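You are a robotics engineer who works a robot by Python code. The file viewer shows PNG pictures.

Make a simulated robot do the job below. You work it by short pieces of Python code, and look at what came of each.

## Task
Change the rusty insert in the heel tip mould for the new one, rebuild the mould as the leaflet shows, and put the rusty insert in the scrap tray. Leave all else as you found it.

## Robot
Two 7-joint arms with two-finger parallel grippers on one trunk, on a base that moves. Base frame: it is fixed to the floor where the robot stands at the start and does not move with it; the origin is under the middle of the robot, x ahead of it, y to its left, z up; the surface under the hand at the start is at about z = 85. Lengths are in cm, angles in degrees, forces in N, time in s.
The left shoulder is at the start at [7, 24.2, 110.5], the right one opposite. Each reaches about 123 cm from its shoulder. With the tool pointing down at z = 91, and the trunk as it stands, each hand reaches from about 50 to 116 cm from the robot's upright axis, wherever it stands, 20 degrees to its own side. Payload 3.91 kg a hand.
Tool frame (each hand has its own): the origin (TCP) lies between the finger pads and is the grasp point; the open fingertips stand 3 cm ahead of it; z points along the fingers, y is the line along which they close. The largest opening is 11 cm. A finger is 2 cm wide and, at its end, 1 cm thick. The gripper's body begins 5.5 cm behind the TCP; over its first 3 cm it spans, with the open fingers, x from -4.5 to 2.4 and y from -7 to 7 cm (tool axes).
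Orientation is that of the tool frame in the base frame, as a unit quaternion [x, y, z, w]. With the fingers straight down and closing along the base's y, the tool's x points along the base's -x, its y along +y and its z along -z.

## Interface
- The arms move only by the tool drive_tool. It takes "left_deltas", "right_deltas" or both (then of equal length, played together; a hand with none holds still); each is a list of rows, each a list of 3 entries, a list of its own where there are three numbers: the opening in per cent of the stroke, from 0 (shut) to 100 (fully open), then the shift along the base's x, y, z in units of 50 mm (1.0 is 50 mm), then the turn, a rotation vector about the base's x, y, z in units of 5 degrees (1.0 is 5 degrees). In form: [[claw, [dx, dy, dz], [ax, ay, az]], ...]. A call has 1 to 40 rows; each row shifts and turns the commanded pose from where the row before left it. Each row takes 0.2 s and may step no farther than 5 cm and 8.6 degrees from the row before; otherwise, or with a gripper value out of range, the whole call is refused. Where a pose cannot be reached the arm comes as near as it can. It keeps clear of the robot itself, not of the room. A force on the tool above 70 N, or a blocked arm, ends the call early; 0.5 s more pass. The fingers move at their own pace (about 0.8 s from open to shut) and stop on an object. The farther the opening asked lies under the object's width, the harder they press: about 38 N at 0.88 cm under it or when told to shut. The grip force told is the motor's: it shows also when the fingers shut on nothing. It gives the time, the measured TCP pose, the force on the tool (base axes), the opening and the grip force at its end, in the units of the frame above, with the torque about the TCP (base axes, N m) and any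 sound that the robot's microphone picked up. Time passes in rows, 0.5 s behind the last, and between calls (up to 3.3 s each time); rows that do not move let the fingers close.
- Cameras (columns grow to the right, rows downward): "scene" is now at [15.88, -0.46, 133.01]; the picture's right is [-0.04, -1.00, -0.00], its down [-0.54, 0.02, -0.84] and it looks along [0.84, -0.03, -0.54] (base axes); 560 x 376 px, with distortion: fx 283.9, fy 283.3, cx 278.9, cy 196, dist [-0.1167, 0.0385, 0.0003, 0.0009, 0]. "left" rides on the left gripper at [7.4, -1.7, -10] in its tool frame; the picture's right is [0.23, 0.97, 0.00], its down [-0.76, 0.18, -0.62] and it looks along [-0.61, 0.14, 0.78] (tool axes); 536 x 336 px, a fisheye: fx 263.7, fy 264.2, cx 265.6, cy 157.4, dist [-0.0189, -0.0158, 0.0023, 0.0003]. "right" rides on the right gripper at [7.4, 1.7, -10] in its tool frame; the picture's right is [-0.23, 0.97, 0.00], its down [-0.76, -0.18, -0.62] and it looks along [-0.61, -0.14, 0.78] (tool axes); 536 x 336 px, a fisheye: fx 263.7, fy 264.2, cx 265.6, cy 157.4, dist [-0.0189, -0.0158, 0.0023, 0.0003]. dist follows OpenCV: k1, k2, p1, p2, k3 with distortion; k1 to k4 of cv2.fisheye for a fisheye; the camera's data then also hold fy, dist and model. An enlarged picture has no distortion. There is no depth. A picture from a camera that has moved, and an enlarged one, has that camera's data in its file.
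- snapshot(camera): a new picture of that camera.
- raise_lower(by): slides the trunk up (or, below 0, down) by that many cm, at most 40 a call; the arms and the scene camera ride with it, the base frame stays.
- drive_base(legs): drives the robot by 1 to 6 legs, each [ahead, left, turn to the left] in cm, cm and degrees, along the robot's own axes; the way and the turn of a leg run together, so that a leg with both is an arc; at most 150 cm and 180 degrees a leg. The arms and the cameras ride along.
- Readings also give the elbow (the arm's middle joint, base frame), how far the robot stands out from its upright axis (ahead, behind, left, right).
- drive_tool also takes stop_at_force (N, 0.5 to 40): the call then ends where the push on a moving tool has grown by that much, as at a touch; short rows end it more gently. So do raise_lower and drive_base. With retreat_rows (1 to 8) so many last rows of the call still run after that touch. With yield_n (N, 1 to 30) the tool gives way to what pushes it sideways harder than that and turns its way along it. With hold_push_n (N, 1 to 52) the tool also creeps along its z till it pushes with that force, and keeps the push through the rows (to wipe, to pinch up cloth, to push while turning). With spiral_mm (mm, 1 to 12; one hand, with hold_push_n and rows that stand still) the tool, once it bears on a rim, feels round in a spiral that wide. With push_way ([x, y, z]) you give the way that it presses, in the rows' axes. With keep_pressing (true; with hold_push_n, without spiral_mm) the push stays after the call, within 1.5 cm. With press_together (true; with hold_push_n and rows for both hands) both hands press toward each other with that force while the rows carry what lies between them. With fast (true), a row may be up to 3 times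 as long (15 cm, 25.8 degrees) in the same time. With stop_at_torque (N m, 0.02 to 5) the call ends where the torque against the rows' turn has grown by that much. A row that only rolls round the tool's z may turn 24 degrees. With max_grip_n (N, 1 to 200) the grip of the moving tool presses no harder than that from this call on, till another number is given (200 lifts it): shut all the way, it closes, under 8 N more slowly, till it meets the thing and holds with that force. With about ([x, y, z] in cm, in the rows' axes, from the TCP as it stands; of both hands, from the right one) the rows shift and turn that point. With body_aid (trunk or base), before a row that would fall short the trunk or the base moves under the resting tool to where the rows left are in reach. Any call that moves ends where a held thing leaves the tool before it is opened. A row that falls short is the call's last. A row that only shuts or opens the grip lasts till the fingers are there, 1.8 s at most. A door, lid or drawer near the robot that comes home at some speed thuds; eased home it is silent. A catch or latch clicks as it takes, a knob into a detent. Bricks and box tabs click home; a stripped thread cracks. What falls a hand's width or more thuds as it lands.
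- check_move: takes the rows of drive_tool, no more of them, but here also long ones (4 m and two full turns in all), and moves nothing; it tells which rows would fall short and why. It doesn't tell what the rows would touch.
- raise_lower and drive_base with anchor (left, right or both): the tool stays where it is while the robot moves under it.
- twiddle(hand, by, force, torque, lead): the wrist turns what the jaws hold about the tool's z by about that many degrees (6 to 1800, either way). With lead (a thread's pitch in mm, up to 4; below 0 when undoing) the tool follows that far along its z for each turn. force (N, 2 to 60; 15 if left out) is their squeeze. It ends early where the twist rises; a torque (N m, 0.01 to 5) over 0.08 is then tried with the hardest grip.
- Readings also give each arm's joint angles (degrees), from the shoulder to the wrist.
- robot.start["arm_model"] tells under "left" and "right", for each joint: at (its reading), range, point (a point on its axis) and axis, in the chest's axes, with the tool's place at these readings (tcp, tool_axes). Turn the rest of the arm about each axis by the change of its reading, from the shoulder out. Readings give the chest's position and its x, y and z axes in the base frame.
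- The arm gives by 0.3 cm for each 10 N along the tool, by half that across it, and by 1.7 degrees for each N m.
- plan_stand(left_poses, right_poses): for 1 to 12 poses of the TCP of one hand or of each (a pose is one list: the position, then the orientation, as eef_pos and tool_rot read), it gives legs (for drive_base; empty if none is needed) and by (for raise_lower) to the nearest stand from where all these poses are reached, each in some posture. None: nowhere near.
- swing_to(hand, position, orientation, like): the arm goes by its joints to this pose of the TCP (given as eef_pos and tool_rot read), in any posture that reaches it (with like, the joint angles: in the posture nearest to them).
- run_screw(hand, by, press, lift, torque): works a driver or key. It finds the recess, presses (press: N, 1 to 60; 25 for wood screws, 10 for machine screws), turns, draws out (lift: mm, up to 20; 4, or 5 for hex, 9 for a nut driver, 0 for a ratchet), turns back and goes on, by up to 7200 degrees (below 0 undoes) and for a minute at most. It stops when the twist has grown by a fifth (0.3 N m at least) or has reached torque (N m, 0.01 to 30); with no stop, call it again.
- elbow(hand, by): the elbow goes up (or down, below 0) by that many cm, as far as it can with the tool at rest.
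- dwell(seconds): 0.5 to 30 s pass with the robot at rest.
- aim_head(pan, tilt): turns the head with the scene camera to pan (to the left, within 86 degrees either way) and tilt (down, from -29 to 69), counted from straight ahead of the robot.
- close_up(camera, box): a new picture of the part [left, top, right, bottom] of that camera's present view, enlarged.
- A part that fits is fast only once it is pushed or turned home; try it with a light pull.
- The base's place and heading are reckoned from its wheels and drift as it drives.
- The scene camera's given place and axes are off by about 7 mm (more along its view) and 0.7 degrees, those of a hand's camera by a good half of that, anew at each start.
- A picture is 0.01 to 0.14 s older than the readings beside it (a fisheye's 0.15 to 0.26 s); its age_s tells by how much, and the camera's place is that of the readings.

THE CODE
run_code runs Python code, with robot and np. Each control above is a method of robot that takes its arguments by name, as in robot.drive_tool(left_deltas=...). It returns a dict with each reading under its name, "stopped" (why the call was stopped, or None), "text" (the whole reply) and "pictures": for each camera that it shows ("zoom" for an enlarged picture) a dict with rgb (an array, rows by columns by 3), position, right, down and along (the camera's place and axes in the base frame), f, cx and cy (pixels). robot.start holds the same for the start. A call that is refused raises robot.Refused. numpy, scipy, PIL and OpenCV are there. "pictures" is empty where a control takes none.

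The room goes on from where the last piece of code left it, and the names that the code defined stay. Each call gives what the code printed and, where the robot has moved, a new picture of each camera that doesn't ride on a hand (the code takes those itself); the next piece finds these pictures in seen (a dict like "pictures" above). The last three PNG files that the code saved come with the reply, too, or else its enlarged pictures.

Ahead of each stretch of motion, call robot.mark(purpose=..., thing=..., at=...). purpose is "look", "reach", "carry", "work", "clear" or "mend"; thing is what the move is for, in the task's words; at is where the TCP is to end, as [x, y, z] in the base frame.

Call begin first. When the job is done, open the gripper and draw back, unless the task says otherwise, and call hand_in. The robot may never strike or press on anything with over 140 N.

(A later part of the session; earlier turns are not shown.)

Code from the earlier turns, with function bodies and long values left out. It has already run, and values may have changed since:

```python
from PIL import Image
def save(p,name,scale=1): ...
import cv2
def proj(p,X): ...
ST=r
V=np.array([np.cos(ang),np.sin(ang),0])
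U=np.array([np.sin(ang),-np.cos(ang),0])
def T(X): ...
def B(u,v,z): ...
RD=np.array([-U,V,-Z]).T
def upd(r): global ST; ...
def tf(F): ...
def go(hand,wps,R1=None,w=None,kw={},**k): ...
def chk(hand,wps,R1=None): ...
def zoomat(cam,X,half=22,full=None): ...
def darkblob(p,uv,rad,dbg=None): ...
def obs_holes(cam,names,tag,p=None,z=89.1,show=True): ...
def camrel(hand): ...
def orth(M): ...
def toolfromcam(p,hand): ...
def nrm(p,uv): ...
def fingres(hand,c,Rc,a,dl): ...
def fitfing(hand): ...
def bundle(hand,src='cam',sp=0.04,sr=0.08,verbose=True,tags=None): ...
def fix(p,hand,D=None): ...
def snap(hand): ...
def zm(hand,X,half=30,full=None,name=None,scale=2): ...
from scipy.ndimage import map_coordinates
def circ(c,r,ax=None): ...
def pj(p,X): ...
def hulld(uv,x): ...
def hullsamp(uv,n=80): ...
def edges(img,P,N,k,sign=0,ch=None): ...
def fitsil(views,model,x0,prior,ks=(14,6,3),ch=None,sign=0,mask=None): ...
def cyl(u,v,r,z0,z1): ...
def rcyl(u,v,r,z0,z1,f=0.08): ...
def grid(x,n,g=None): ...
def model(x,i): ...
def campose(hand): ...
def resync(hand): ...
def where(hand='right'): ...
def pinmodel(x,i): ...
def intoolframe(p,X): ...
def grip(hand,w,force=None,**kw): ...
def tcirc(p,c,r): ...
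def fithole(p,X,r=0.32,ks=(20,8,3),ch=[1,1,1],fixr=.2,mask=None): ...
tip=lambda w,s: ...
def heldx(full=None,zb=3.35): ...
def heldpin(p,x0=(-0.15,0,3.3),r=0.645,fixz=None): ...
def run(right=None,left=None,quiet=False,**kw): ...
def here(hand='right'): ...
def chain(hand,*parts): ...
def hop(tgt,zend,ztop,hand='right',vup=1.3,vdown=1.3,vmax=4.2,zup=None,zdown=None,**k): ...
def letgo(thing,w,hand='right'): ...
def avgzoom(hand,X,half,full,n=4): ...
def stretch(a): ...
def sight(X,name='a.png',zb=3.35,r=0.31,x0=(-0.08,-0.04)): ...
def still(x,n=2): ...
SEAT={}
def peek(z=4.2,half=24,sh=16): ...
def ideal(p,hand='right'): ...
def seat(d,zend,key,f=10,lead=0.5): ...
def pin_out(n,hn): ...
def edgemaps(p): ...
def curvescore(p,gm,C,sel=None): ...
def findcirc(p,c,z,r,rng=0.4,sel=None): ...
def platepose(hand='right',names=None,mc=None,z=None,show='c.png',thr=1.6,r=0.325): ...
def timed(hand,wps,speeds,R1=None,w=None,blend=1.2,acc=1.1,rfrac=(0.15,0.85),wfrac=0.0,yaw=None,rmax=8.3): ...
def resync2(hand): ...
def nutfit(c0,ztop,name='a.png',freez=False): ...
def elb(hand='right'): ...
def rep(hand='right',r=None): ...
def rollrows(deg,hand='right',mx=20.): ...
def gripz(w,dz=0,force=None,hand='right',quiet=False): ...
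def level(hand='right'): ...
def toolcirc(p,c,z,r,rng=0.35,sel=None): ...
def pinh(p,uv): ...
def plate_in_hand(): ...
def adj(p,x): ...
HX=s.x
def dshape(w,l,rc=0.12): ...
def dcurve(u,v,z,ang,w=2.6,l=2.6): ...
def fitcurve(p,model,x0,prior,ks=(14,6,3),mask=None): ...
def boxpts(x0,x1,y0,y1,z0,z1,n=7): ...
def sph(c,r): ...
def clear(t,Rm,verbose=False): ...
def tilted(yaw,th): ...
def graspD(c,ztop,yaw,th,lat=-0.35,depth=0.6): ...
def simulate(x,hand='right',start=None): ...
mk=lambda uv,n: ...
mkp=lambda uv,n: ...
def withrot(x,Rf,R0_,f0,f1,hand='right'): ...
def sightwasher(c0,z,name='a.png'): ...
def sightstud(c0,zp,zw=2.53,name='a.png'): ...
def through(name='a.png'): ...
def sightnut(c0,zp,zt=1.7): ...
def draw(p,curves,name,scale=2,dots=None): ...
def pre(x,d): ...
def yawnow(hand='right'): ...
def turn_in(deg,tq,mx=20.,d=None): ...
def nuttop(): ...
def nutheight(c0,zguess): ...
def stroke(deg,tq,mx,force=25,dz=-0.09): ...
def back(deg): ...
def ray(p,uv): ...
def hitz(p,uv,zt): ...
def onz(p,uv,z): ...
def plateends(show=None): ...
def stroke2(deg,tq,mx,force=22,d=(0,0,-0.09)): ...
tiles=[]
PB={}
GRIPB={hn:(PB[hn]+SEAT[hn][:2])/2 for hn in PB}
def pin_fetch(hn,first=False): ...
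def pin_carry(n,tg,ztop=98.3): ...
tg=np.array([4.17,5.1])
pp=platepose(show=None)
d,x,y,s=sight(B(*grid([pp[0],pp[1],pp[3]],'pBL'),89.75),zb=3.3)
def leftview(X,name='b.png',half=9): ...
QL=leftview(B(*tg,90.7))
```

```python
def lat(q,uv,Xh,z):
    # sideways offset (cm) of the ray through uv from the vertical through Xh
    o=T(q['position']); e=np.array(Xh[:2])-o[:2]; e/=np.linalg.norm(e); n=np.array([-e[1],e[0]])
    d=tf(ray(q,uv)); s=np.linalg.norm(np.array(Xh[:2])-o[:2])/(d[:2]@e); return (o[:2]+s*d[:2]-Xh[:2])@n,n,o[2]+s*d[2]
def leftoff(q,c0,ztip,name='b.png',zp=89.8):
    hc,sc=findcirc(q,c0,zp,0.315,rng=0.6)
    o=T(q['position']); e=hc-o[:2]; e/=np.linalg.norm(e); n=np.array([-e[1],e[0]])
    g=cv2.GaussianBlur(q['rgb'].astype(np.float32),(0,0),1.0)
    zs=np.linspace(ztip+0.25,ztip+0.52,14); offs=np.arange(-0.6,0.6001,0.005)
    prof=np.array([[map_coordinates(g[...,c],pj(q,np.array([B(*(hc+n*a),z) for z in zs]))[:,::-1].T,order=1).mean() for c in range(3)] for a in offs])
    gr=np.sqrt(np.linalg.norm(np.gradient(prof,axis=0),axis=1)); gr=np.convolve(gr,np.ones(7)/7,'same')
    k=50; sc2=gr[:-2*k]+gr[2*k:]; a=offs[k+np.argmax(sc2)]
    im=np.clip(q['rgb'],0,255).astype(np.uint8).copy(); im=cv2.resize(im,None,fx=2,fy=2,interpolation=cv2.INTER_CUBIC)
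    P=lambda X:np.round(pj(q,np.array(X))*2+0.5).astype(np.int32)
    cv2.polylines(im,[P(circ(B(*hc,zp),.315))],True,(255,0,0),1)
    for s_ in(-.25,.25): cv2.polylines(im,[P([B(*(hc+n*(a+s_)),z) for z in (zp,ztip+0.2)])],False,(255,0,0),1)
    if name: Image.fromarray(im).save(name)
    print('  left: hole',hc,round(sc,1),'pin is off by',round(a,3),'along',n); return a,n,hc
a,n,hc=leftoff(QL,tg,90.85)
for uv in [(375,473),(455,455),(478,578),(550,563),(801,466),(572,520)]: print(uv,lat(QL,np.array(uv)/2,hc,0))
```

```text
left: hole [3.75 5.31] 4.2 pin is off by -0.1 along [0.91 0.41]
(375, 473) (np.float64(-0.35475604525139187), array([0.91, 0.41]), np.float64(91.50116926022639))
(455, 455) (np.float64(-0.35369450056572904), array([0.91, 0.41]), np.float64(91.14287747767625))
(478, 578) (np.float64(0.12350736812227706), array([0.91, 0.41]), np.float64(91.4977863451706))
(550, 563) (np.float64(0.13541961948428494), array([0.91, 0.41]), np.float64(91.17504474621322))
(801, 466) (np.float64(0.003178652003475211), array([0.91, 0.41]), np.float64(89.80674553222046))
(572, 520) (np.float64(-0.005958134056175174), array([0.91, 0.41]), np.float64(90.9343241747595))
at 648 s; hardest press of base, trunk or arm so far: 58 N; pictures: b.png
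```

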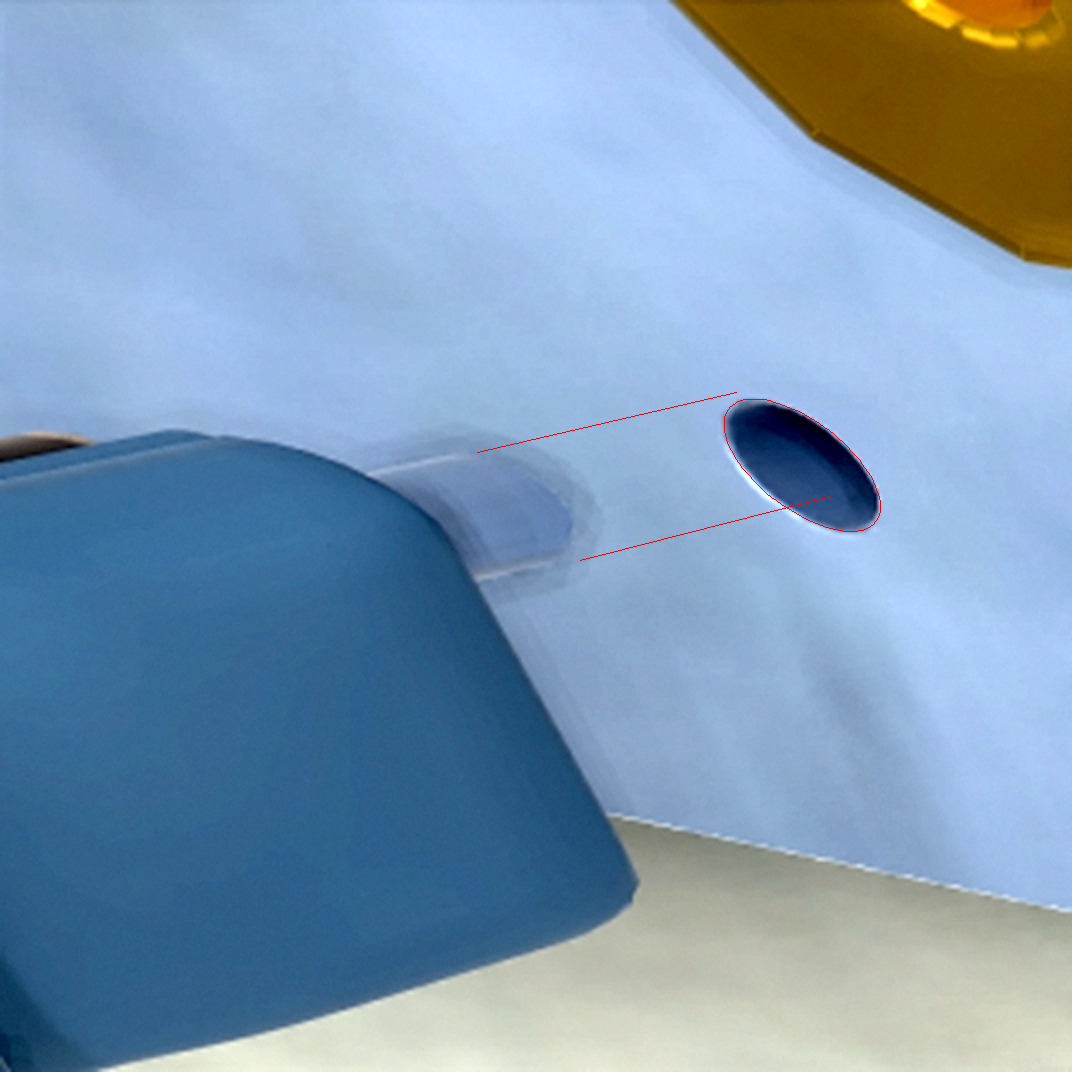

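```python
def combine(d,a,n):
    m=np.array([0.21,0.977]); return np.linalg.solve(np.array([n,m]),[-a,d@m])
dd=combine(d,-0.108,n); print(dd)
ok=seat(dd,92.95,'pBL',f=6,lead=0.45)
QL=leftview(B(*tg,90.5)); save(zoomat('scene',B(*tg,90.5),12),'a.png',2)
```

```text
[ 0.13 -0.03]
right T [ 4.25  5.25 93.06] cmd [ 4.3   5.07 92.95] yaw -0.1 lean [0.42 0.18] F [-0.49 -0.22 -0.2 ] M [0.02 0.02 0.01] w 1.18 g 22.4 elb 111 j7 101.6
at 650 s; hardest press of base, trunk or arm so far: 58 N; pictures: scene, b.png, a.png
```

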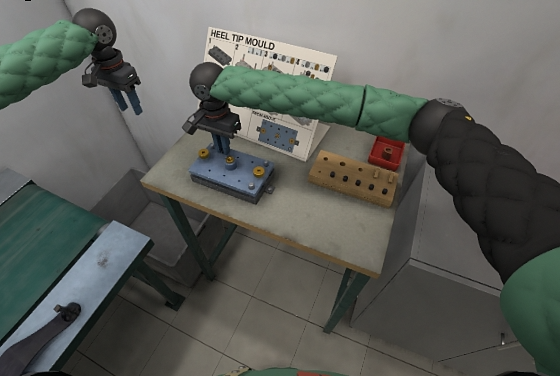

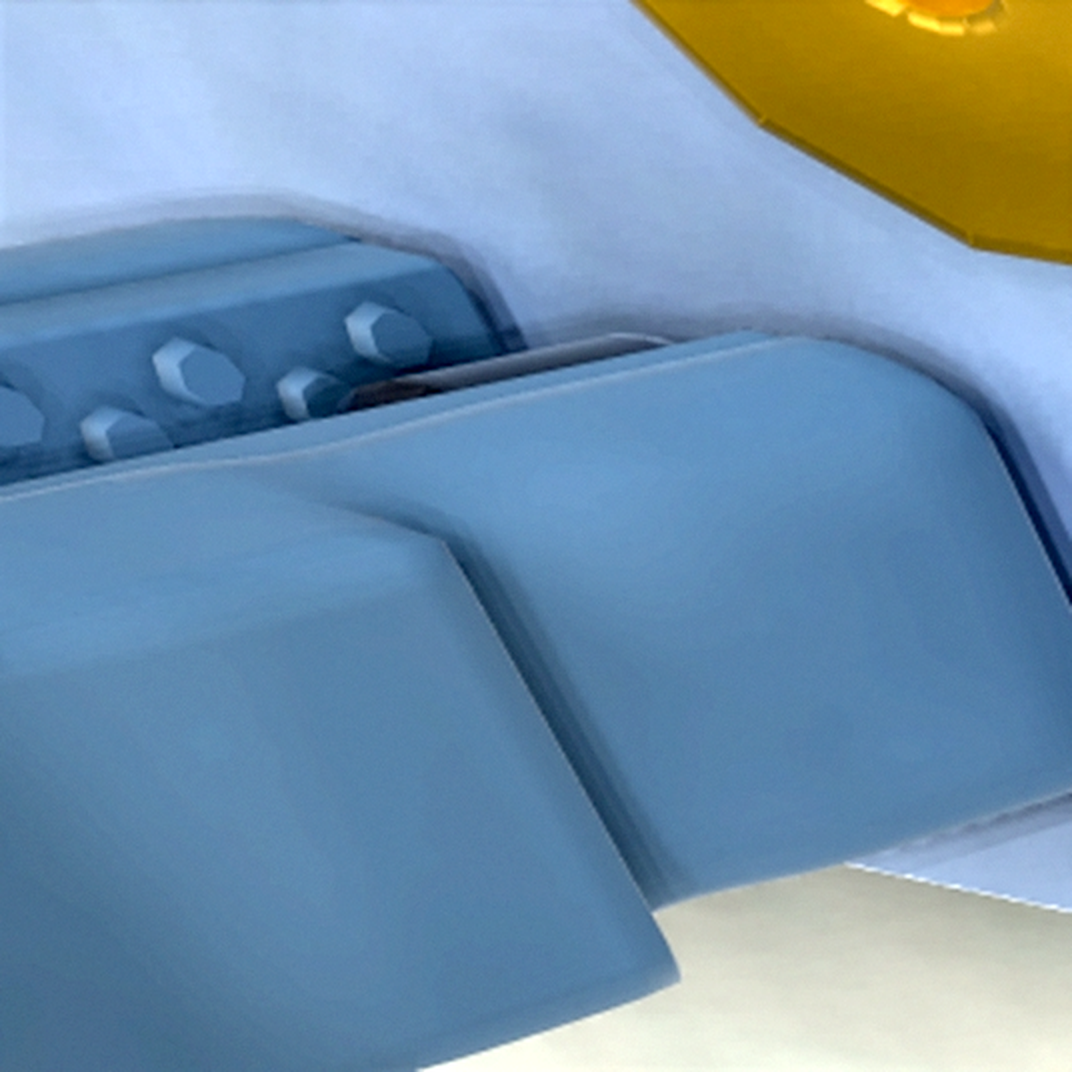

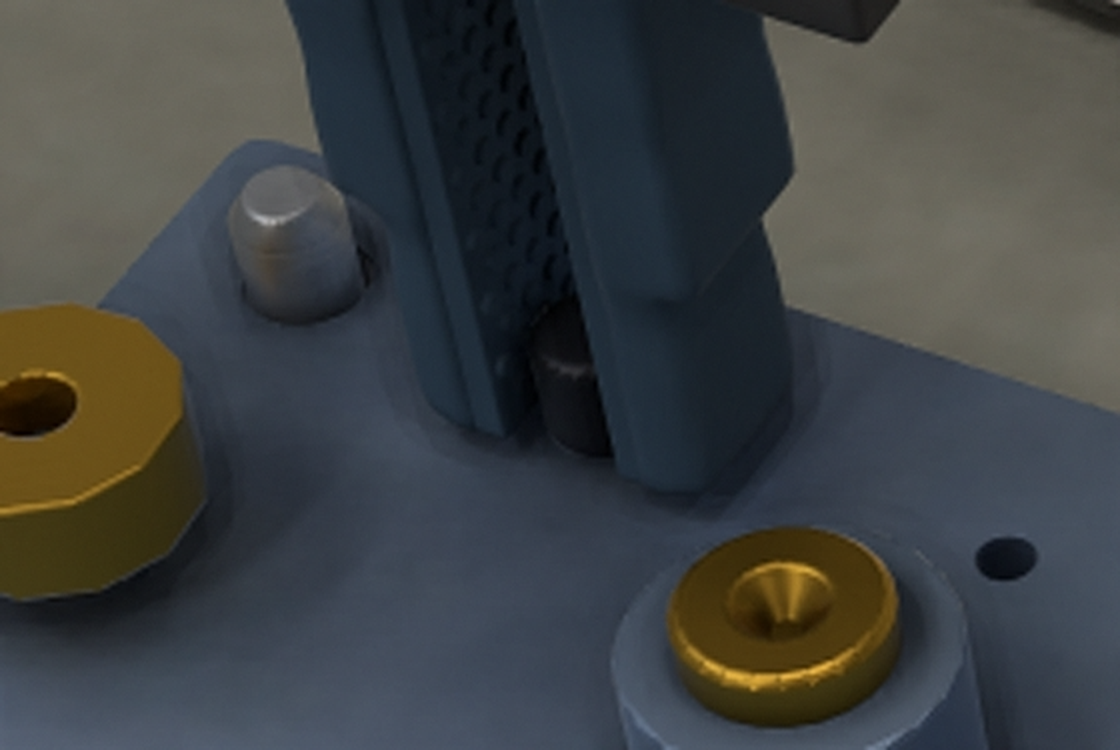

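```python
def aim(n,tg):
    d,x,y,s=sight(B(*tg,89.72),zb=3.3,x0=(0.0,-0.03))
    q=leftview(B(*tg,90.5)+(-0.4*U+0.2*V),name=None)
    a,nn,hc=leftoff(q,np.array(tg)+[-0.42,0.22],90.9)
    dd=combine(d,a,nn); print('  combined',dd); return dd
letgo('core pin',2.3)
pin_fetch('h2')
tg=np.array([4.24,0.47]); pin_carry('pBM',tg,ztop=97.8)
dd=aim('pBM',tg)
```

```text
right T [ 4.26  5.17 93.  ] cmd [ 4.3   5.07 92.95] yaw -0.1 lean [0.32 0.13] F [-1.04 -0.94 -0.1 ] M [-0.01 -0.    0.01] w 2.28 g 0.1 elb 111 j7 101.5  
right T [  9.3  -25.6   91.55] cmd [  9.37 -25.72  91.55] yaw -0.1 lean [0.38 0.29] F [-0.22  0.35  0.3 ] M [ 0.01  0.01 -0.01] w 2.28 g 0.0 elb 112 j7 94.9  
right T [  9.31 -25.59  91.56] cmd [  9.37 -25.72  91.55] yaw -0.2 lean [0.65 0.52] F [-0.5   0.06  0.7 ] M [ 0.04 -0.01 -0.01] w 1.17 g 23.0 elb 112 j7 94.8  
right T [ 4.31  0.55 95.69] cmd [ 4.24  0.47 95.7 ] yaw -0.1 lean [0.32 0.13] F [ 0.28  0.29 -0.6 ] M [ 0.02 -0.02 -0.01] w 1.17 g 22.5 elb 112 j7 103.0  
  tip [0.09 0.02] 7.1 hole [3.99 0.45] 17.4 shift [-0.19 -0.06] z 95.7
  left: hole [3.71 0.79] 4.5 pin is off by 0.255 along [0.94 0.35]
  combined [-0.26 -0.04]
at 660 s; hardest press of base, trunk or arm so far: 58 N; pictures: scene, a.png, b.png
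```

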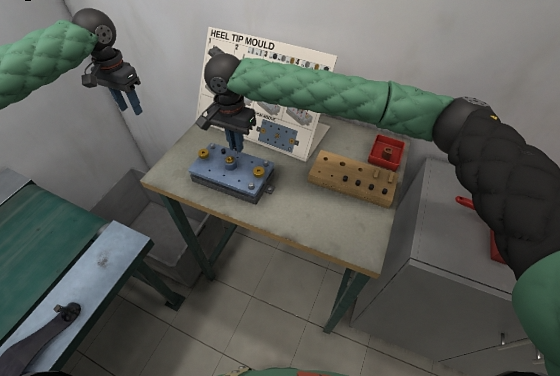

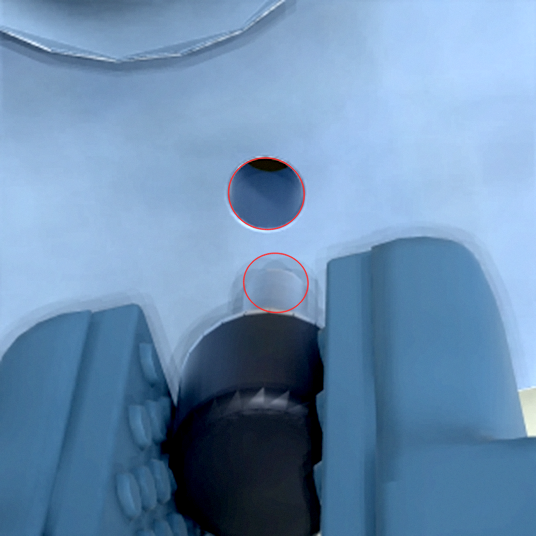

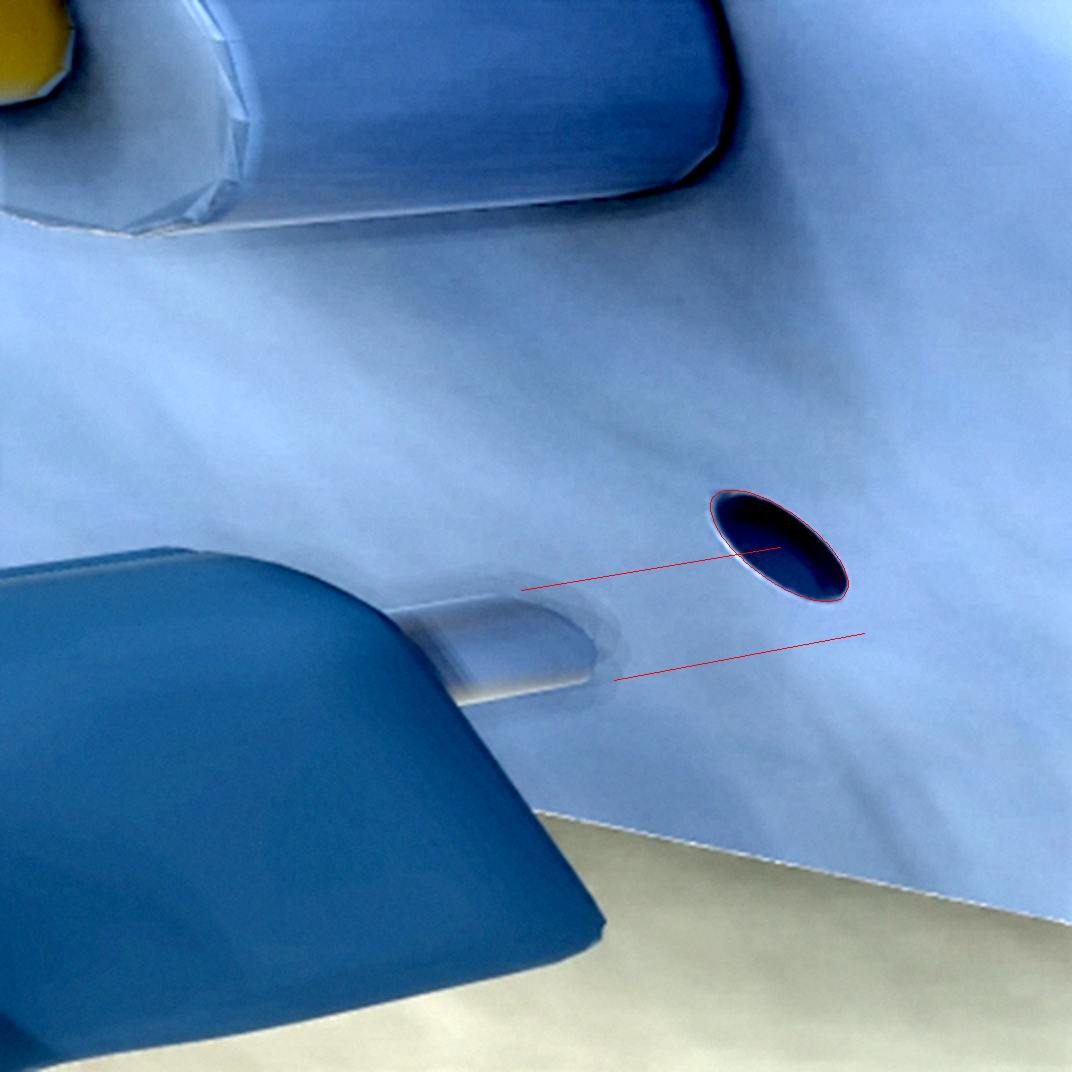

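```python
ok=seat(np.array([-0.23,-0.04]),92.85,'pBM',f=6,lead=0.45); print(ok)
if not ok: 
    q=leftview(B(*tg,90.2)+(-0.4*U+0.2*V),name='c.png'); peek()
else: save(zoomat('scene',B(*tg,90.5),14),'a.png',2)
```

```text
right T [ 4.06  0.56 93.02] cmd [ 4.01  0.43 92.85] yaw -0.2 lean [0.63 0.27] F [ 2.01 -1.23  1.2 ] M [-0.04 -0.09  0.  ] w 1.17 g 23.2 elb 111 j7 103.1  
True
at 662 s; hardest press of base, trunk or arm so far: 58 N; pictures: scene, a.png
```

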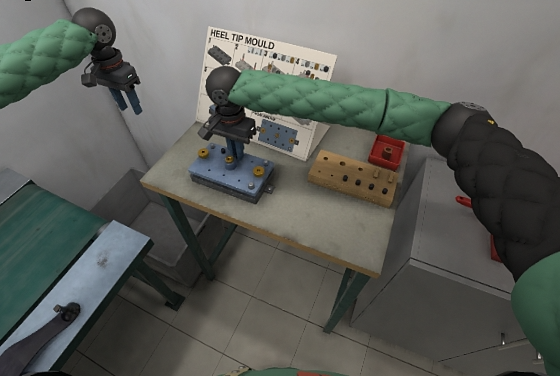

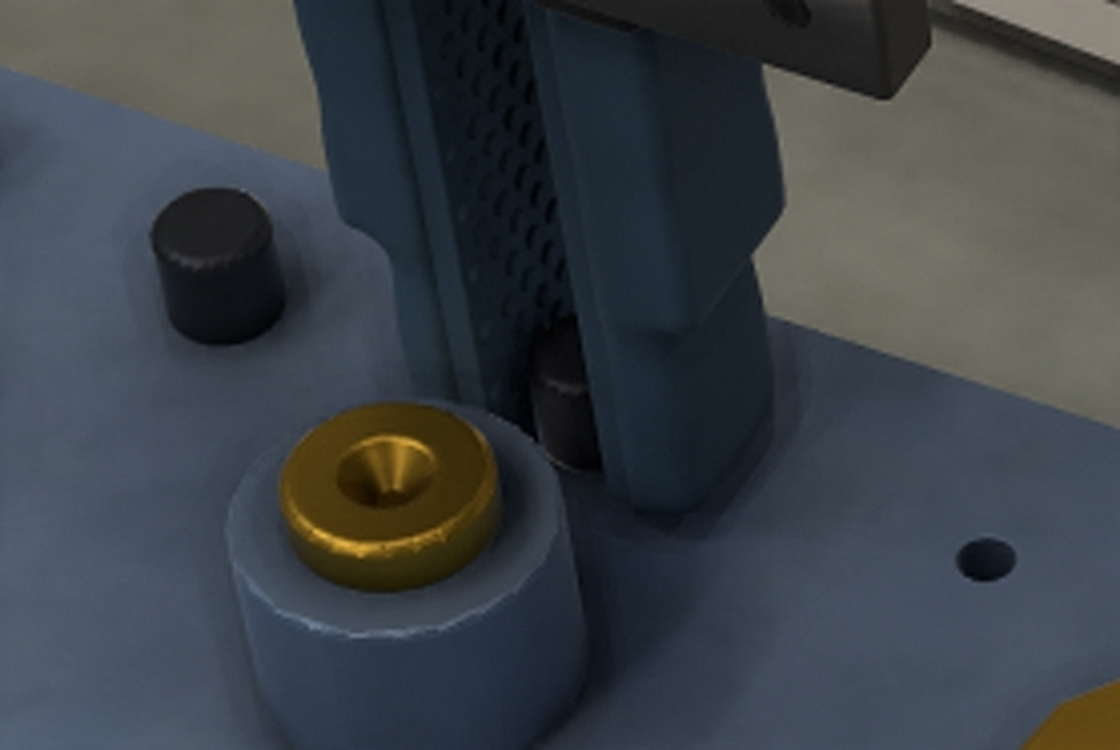

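```python
letgo('core pin',2.3)
pin_fetch('h3')
tg=np.array([4.08,-4.15]); pin_carry('pBR',tg,ztop=97.8)
dd=aim('pBR',tg)
```

```text
right T [ 3.89  0.5  92.85] cmd [ 4.01  0.43 92.85] yaw -0.2 lean [0.53 0.22] F [-1.   0.4  0.4] M [ 0.01 -0.04 -0.01] w 2.29 g 0.1 elb 111 j7 103.2  
right T [  9.33 -29.12  91.62] cmd [  9.36 -29.24  91.55] yaw -0.2 lean [0.53 0.22] F [-0.28 -0.15  0.6 ] M [-0.01 -0.01  0.  ] w 2.29 g 0.1 elb 113 j7 93.6  
right T [  9.42 -29.04  91.68] cmd [  9.36 -29.24  91.55] yaw -0.3 lean [0.27 0.24] F [-0.19 -1.21 -0.2 ] M [-0.06  0.01  0.  ] w 1.16 g 22.3 elb 113 j7 93.5  
right T [ 3.95 -3.84 95.93] cmd [ 4.08 -4.15 95.7 ] yaw -0.2 lean [0.39 0.54] F [-0.21 -0.22 -0.3 ] M [ 0.01  0.06 -0.02] w 1.16 g 22.8 elb 112 j7 104.3  
  tip [ 0.08 -0.02] 10.6 hole [ 4.1  -4.22] 16.9 shift [ 0.06 -0.09] z 95.7
  left: hole [ 3.66 -3.7 ] 3.5 pin is off by -0.095 along [0.95 0.31]
  combined [ 0.13 -0.11]
at 671 s; hardest press of base, trunk or arm so far: 58 N; pictures: scene, a.png, b.png
```

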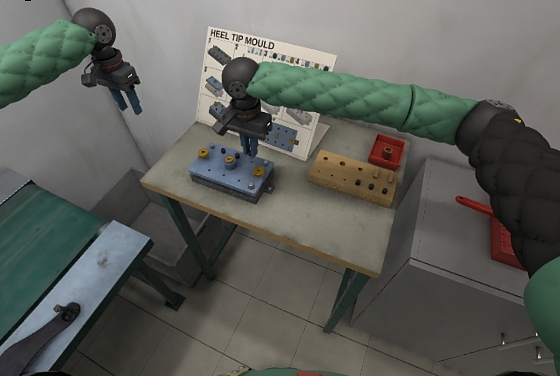

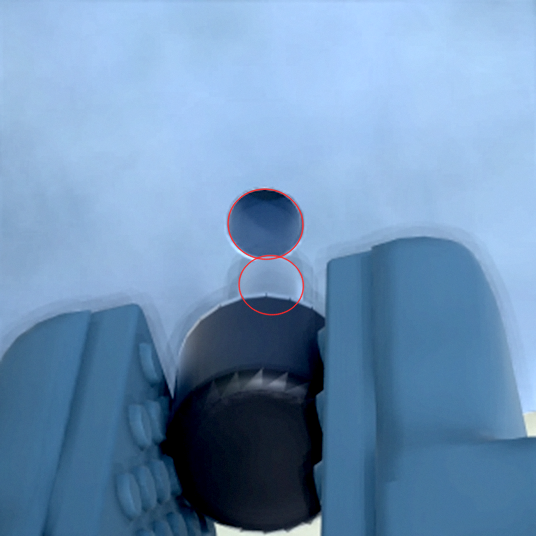

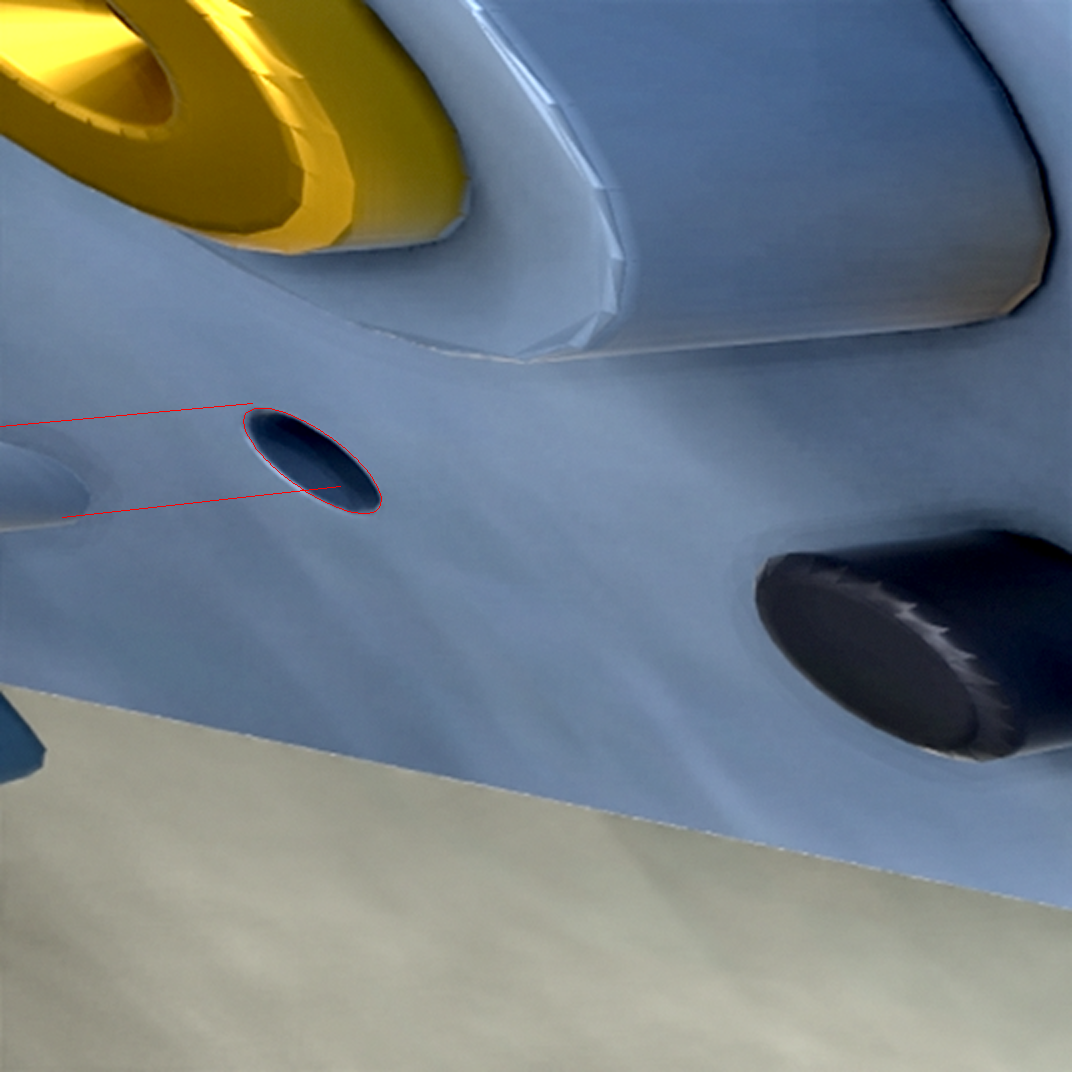

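```python
def finish(n,d):
    ok=seat(np.array(d),92.85,n,f=6,lead=0.45); print(ok)
    if not ok: 
        leftview(B(*tg,90.2)+(-0.4*U+0.2*V),name='c.png'); peek()
    else: save(zoomat('scene',B(*tg,90.5),14),'a.png',2)
    return ok
finish('pBR',[0.07,-0.08])
```

```text
right T [ 4.08 -4.01 93.03] cmd [ 4.15 -4.23 92.85] yaw -0.2 lean [0.39 0.54] F [-0.38  1.05  2.2 ] M [0.04 0.02 0.03] w 1.16 g 23.0 elb 110 j7 103.6  
True
at 673 s; hardest press of base, trunk or arm so far: 58 N; pictures: scene, a.png
```

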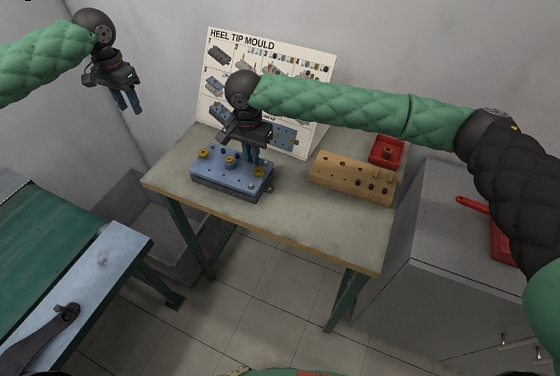

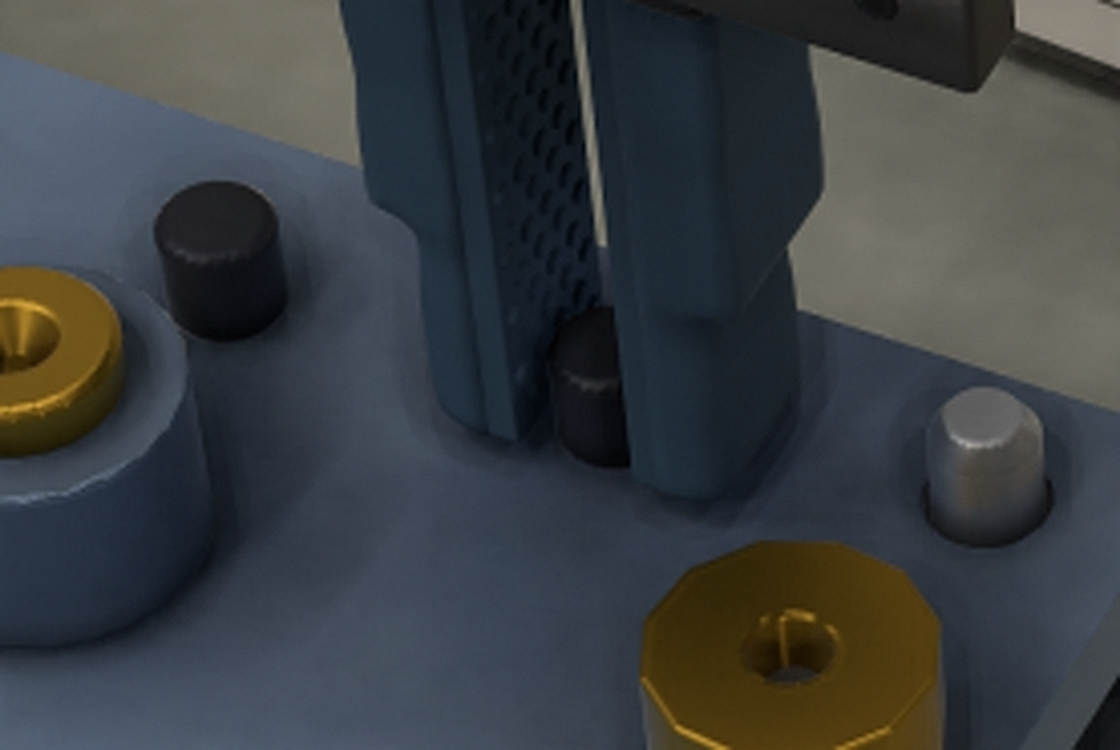

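```python
letgo('core pin',2.3)
pin_fetch('h4')
tg=np.array([-3.2,5.12]); pin_carry('pFL',tg,ztop=98.6)
dd=aim('pFL',tg)
```

```text
right T [ 4.06 -3.92 92.95] cmd [ 4.15 -4.23 92.85] yaw -0.2 lean [0.44 0.43] F [-0.79  0.76  0.7 ] M [-0.01 -0.01  0.02] w 2.27 g 0.1 elb 110 j7 103.6  
right T [  9.25 -32.66  91.61] cmd [  9.34 -32.79  91.55] yaw -0.2 lean [0.39 0.54] F [ 0.08 -0.21 -0.4 ] M [ 0.01 -0.02  0.02] w 2.27 g 0.1 elb 113 j7 92.2  
right T [  9.23 -32.64  91.59] cmd [  9.34 -32.79  91.55] yaw -0.2 lean [0.36 0.03] F [ 0.13 -2.76  0.6 ] M [-0.08 -0.    0.  ] w 1.16 g 23.1 elb 113 j7 92.3  
right T [-3.39  5.48 95.74] cmd [-3.2   5.12 95.7 ] yaw -0.2 lean [0.54 0.48] F [-0.93  0.33 -0.1 ] M [-0.01 -0.04  0.01] w 1.16 g 22.4 elb 111 j7 110.1  
  tip [ 0.08 -0.05] 8.9 hole [-3.2   4.95] 18.2 shift [ 0.05 -0.15] z 95.7
  left: hole [-3.58  5.37] 3.0 pin is off by -0.335 along [0.99 0.15]
  combined [ 0.37 -0.22]
at 682 s; hardest press of base, trunk or arm so far: 58 N; pictures: scene, a.png, b.png
```

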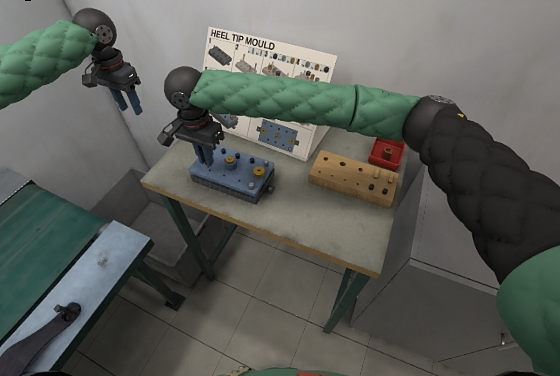

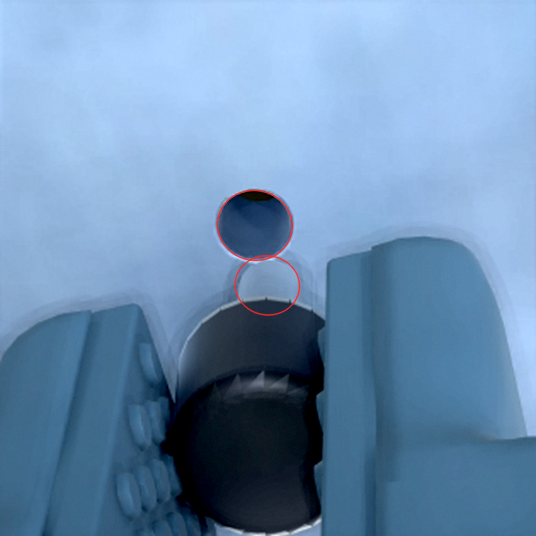

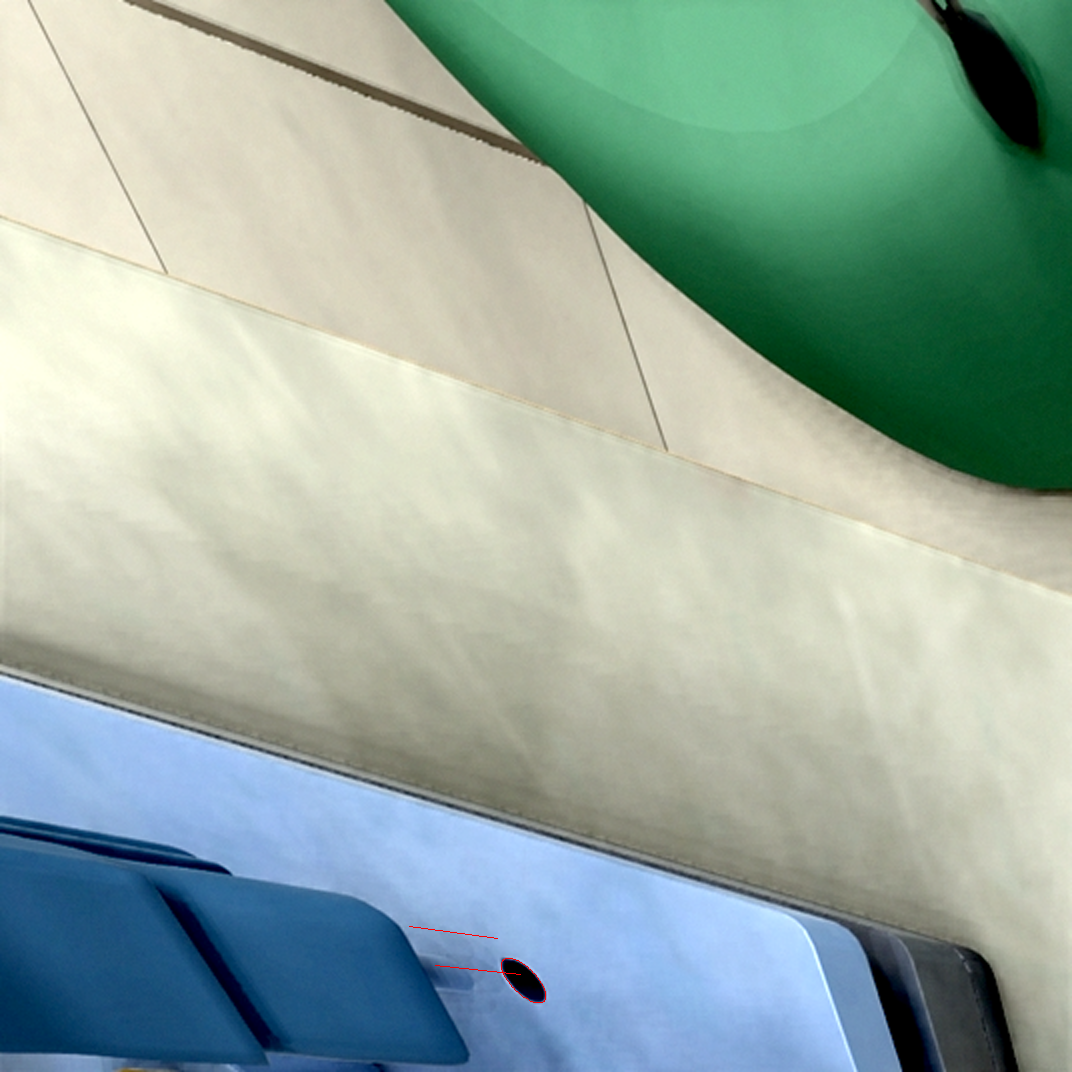

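```python
L=snap('left'); X=B(*tg,90.5)+(-0.4*U+0.2*V); print(proj(L,X))
im=np.clip(L['rgb'],0,255).astype(np.uint8); Image.fromarray(im).resize((1072,672)).save('c.png')
```

```text
[33.93 13.81]
at 682 s; hardest press of base, trunk or arm so far: 58 N; pictures: c.png
```

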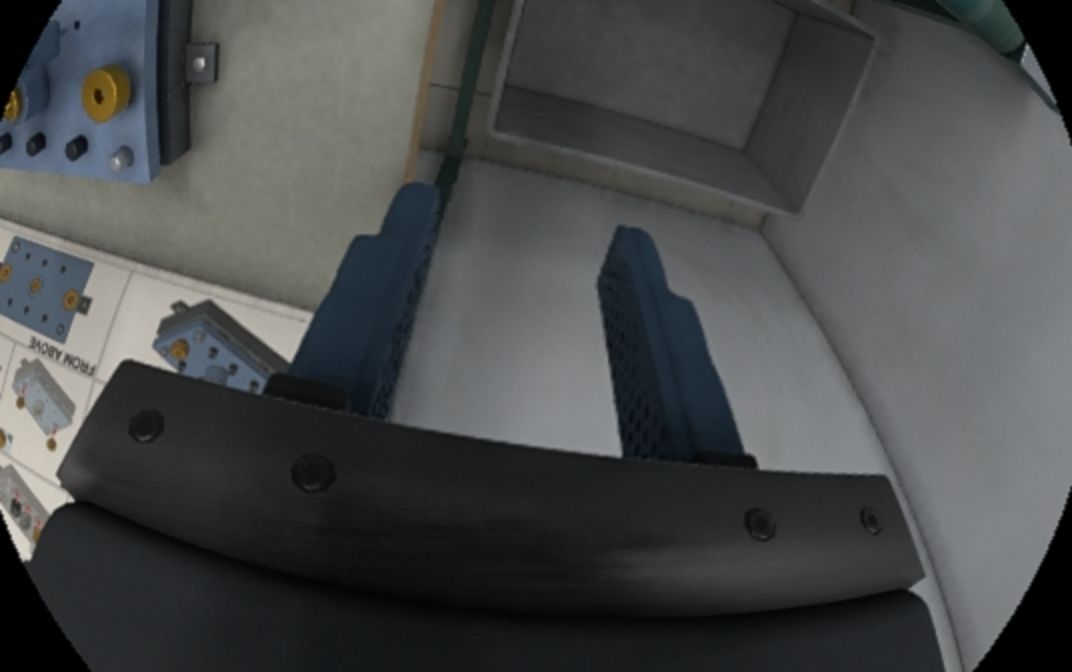

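```python
ps=[robot.close_up(camera='left',box=[29,7,43,21])['pictures']['zoom'] for i in range(3)]
q=dict(ps[0]); q['rgb']=stretch(np.mean([p_['rgb'] for p_ in ps],0)); q=fix(q,'left'); print(q['f'],pj(q,B(-3.58,5.37,89.8)),pj(q,B(-3.58,5.37,91.2)))
a,nn,hc=leftoff(q,np.array([-3.58,5.37]),90.95)
print(combine(np.array([0.05,-0.15]),a,nn))
```

```text
1816.2 [334.55 274.86] [135.06 253.01]
  left: hole [-3.58  5.37] 4.9 pin is off by 0.01 along [0.99 0.15]
[ 0.01 -0.14]
at 682 s; hardest press of base, trunk or arm so far: 58 N; pictures: b.png
```

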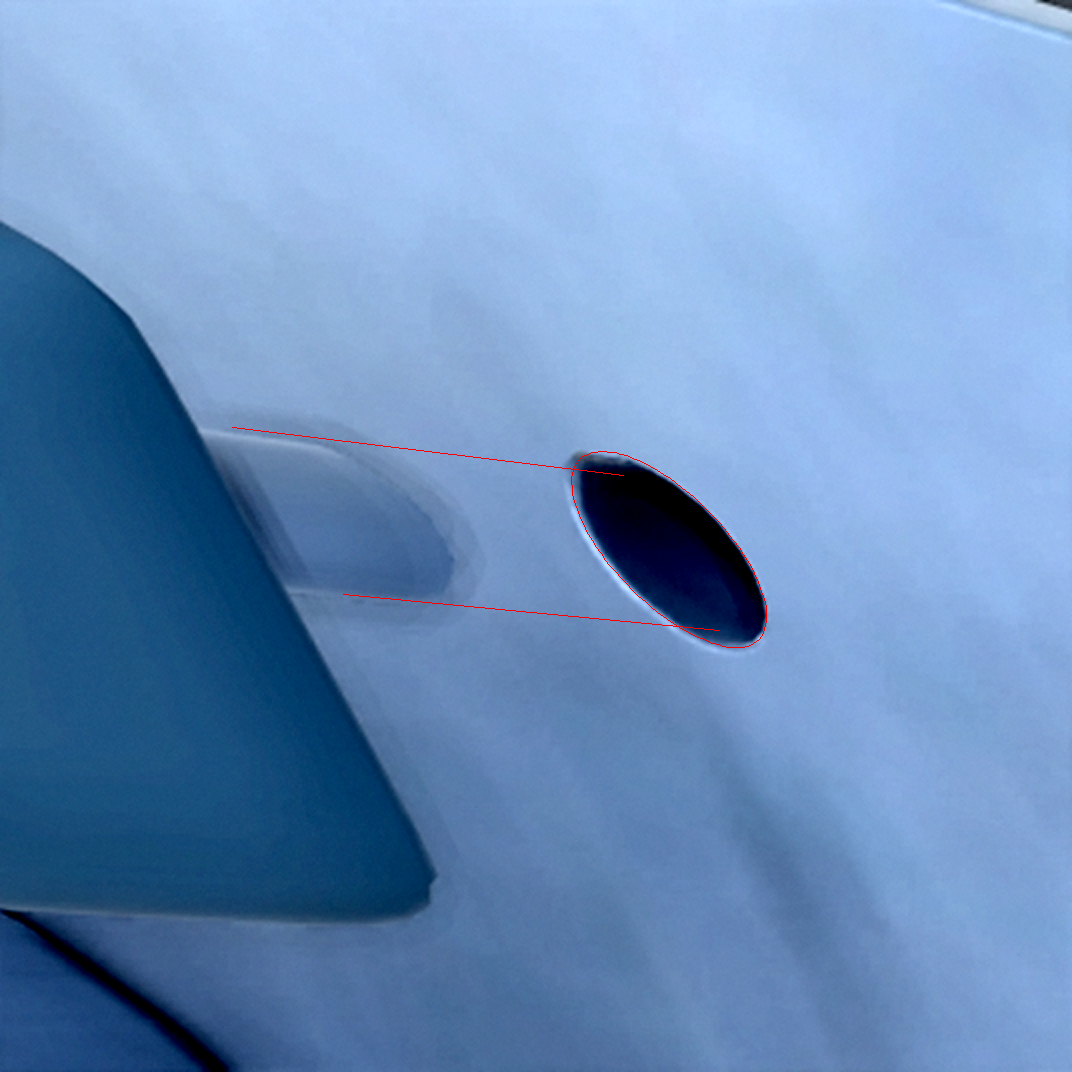

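```python
finish('pFL',[0.01,-0.13])
```

```text
right T [-3.26  5.17 93.12] cmd [-3.19  4.99 93.07] yaw -0.2 lean [0.39 0.54] F [-0.79  0.76 -0.3 ] M [0.04 0.03 0.  ] w 1.16 g 23.0 elb 110 j7 109.5 stopped in row 7 (right hand): the force on the tool changed by as much as was asked; the  
True
at 684 s; hardest press of base, trunk or arm so far: 58 N; pictures: scene, a.png
```

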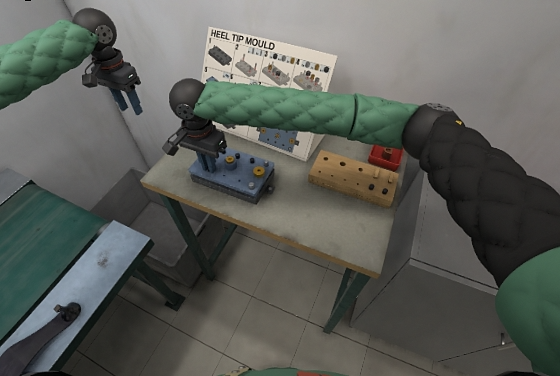

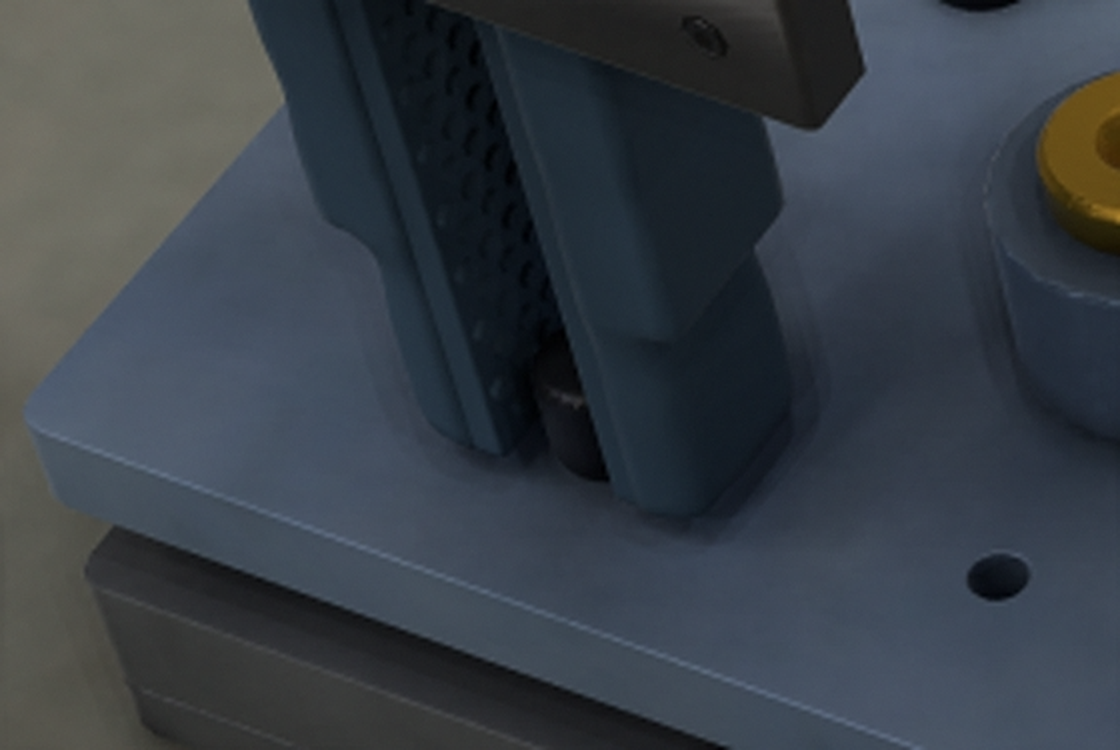

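```python
letgo('core pin',2.3)
pin_fetch('h5')
tg=np.array([-3.22,0.4]); pin_carry('pFM',tg,ztop=98.3)
d,x,y,s=sight(B(*tg,89.72),zb=3.3,x0=(0.0,-0.03))
L=snap('left'); print(proj(L,B(tg[0]-0.4,tg[1]+0.3,90.3)))
Hq=adj(zoomat('scene',B(*tg,90.8),7),HX); Hq['rgb']=stretch(np.mean([zoomat('scene',B(*tg,90.8),7)['rgb'] for k in range(4)],0)); save(Hq,'c.png',2)
```

```text
right T [-3.13  5.05 92.96] cmd [-3.19  4.99 93.07] yaw -0.2 lean [0.44 0.43] F [-1.06 -0.23 -0.5 ] M [-0.01  0.01  0.02] w 2.29 g 0.1 elb 110 j7 109.5  
right T [  9.27 -36.14  91.57] cmd [  9.28 -36.4   91.55] yaw -0.2 lean [0.44 0.43] F [0.99 0.02 0.7 ] M [ 0.03  0.03 -0.04] w 2.29 g 0.1 elb 114 j7 90.0  
right T [  9.21 -36.3   91.54] cmd [  9.28 -36.4   91.55] yaw -0.2 lean [0.21 0.09] F [-0.53 -1.71 -0.3 ] M [-0.05  0.03  0.02] w 1.17 g 23.2 elb 114 j7 90.1  
right T [-3.24  0.53 95.68] cmd [-3.22  0.4  95.7 ] yaw -0.2 lean [0.27 0.24] F [-0.69 -0.72 -0.9 ] M [ 0.   -0.03 -0.03] w 1.17 g 22.5 elb 111 j7 111.2  
  tip [-0.06 -0.05] 9.3 hole [-3.25  0.57] 16.8 shift [-0.11  0.2 ] z 95.7
[13.91 17.12]
at 695 s; hardest press of base, trunk or arm so far: 58 N; pictures: scene, a.png, c.png
```

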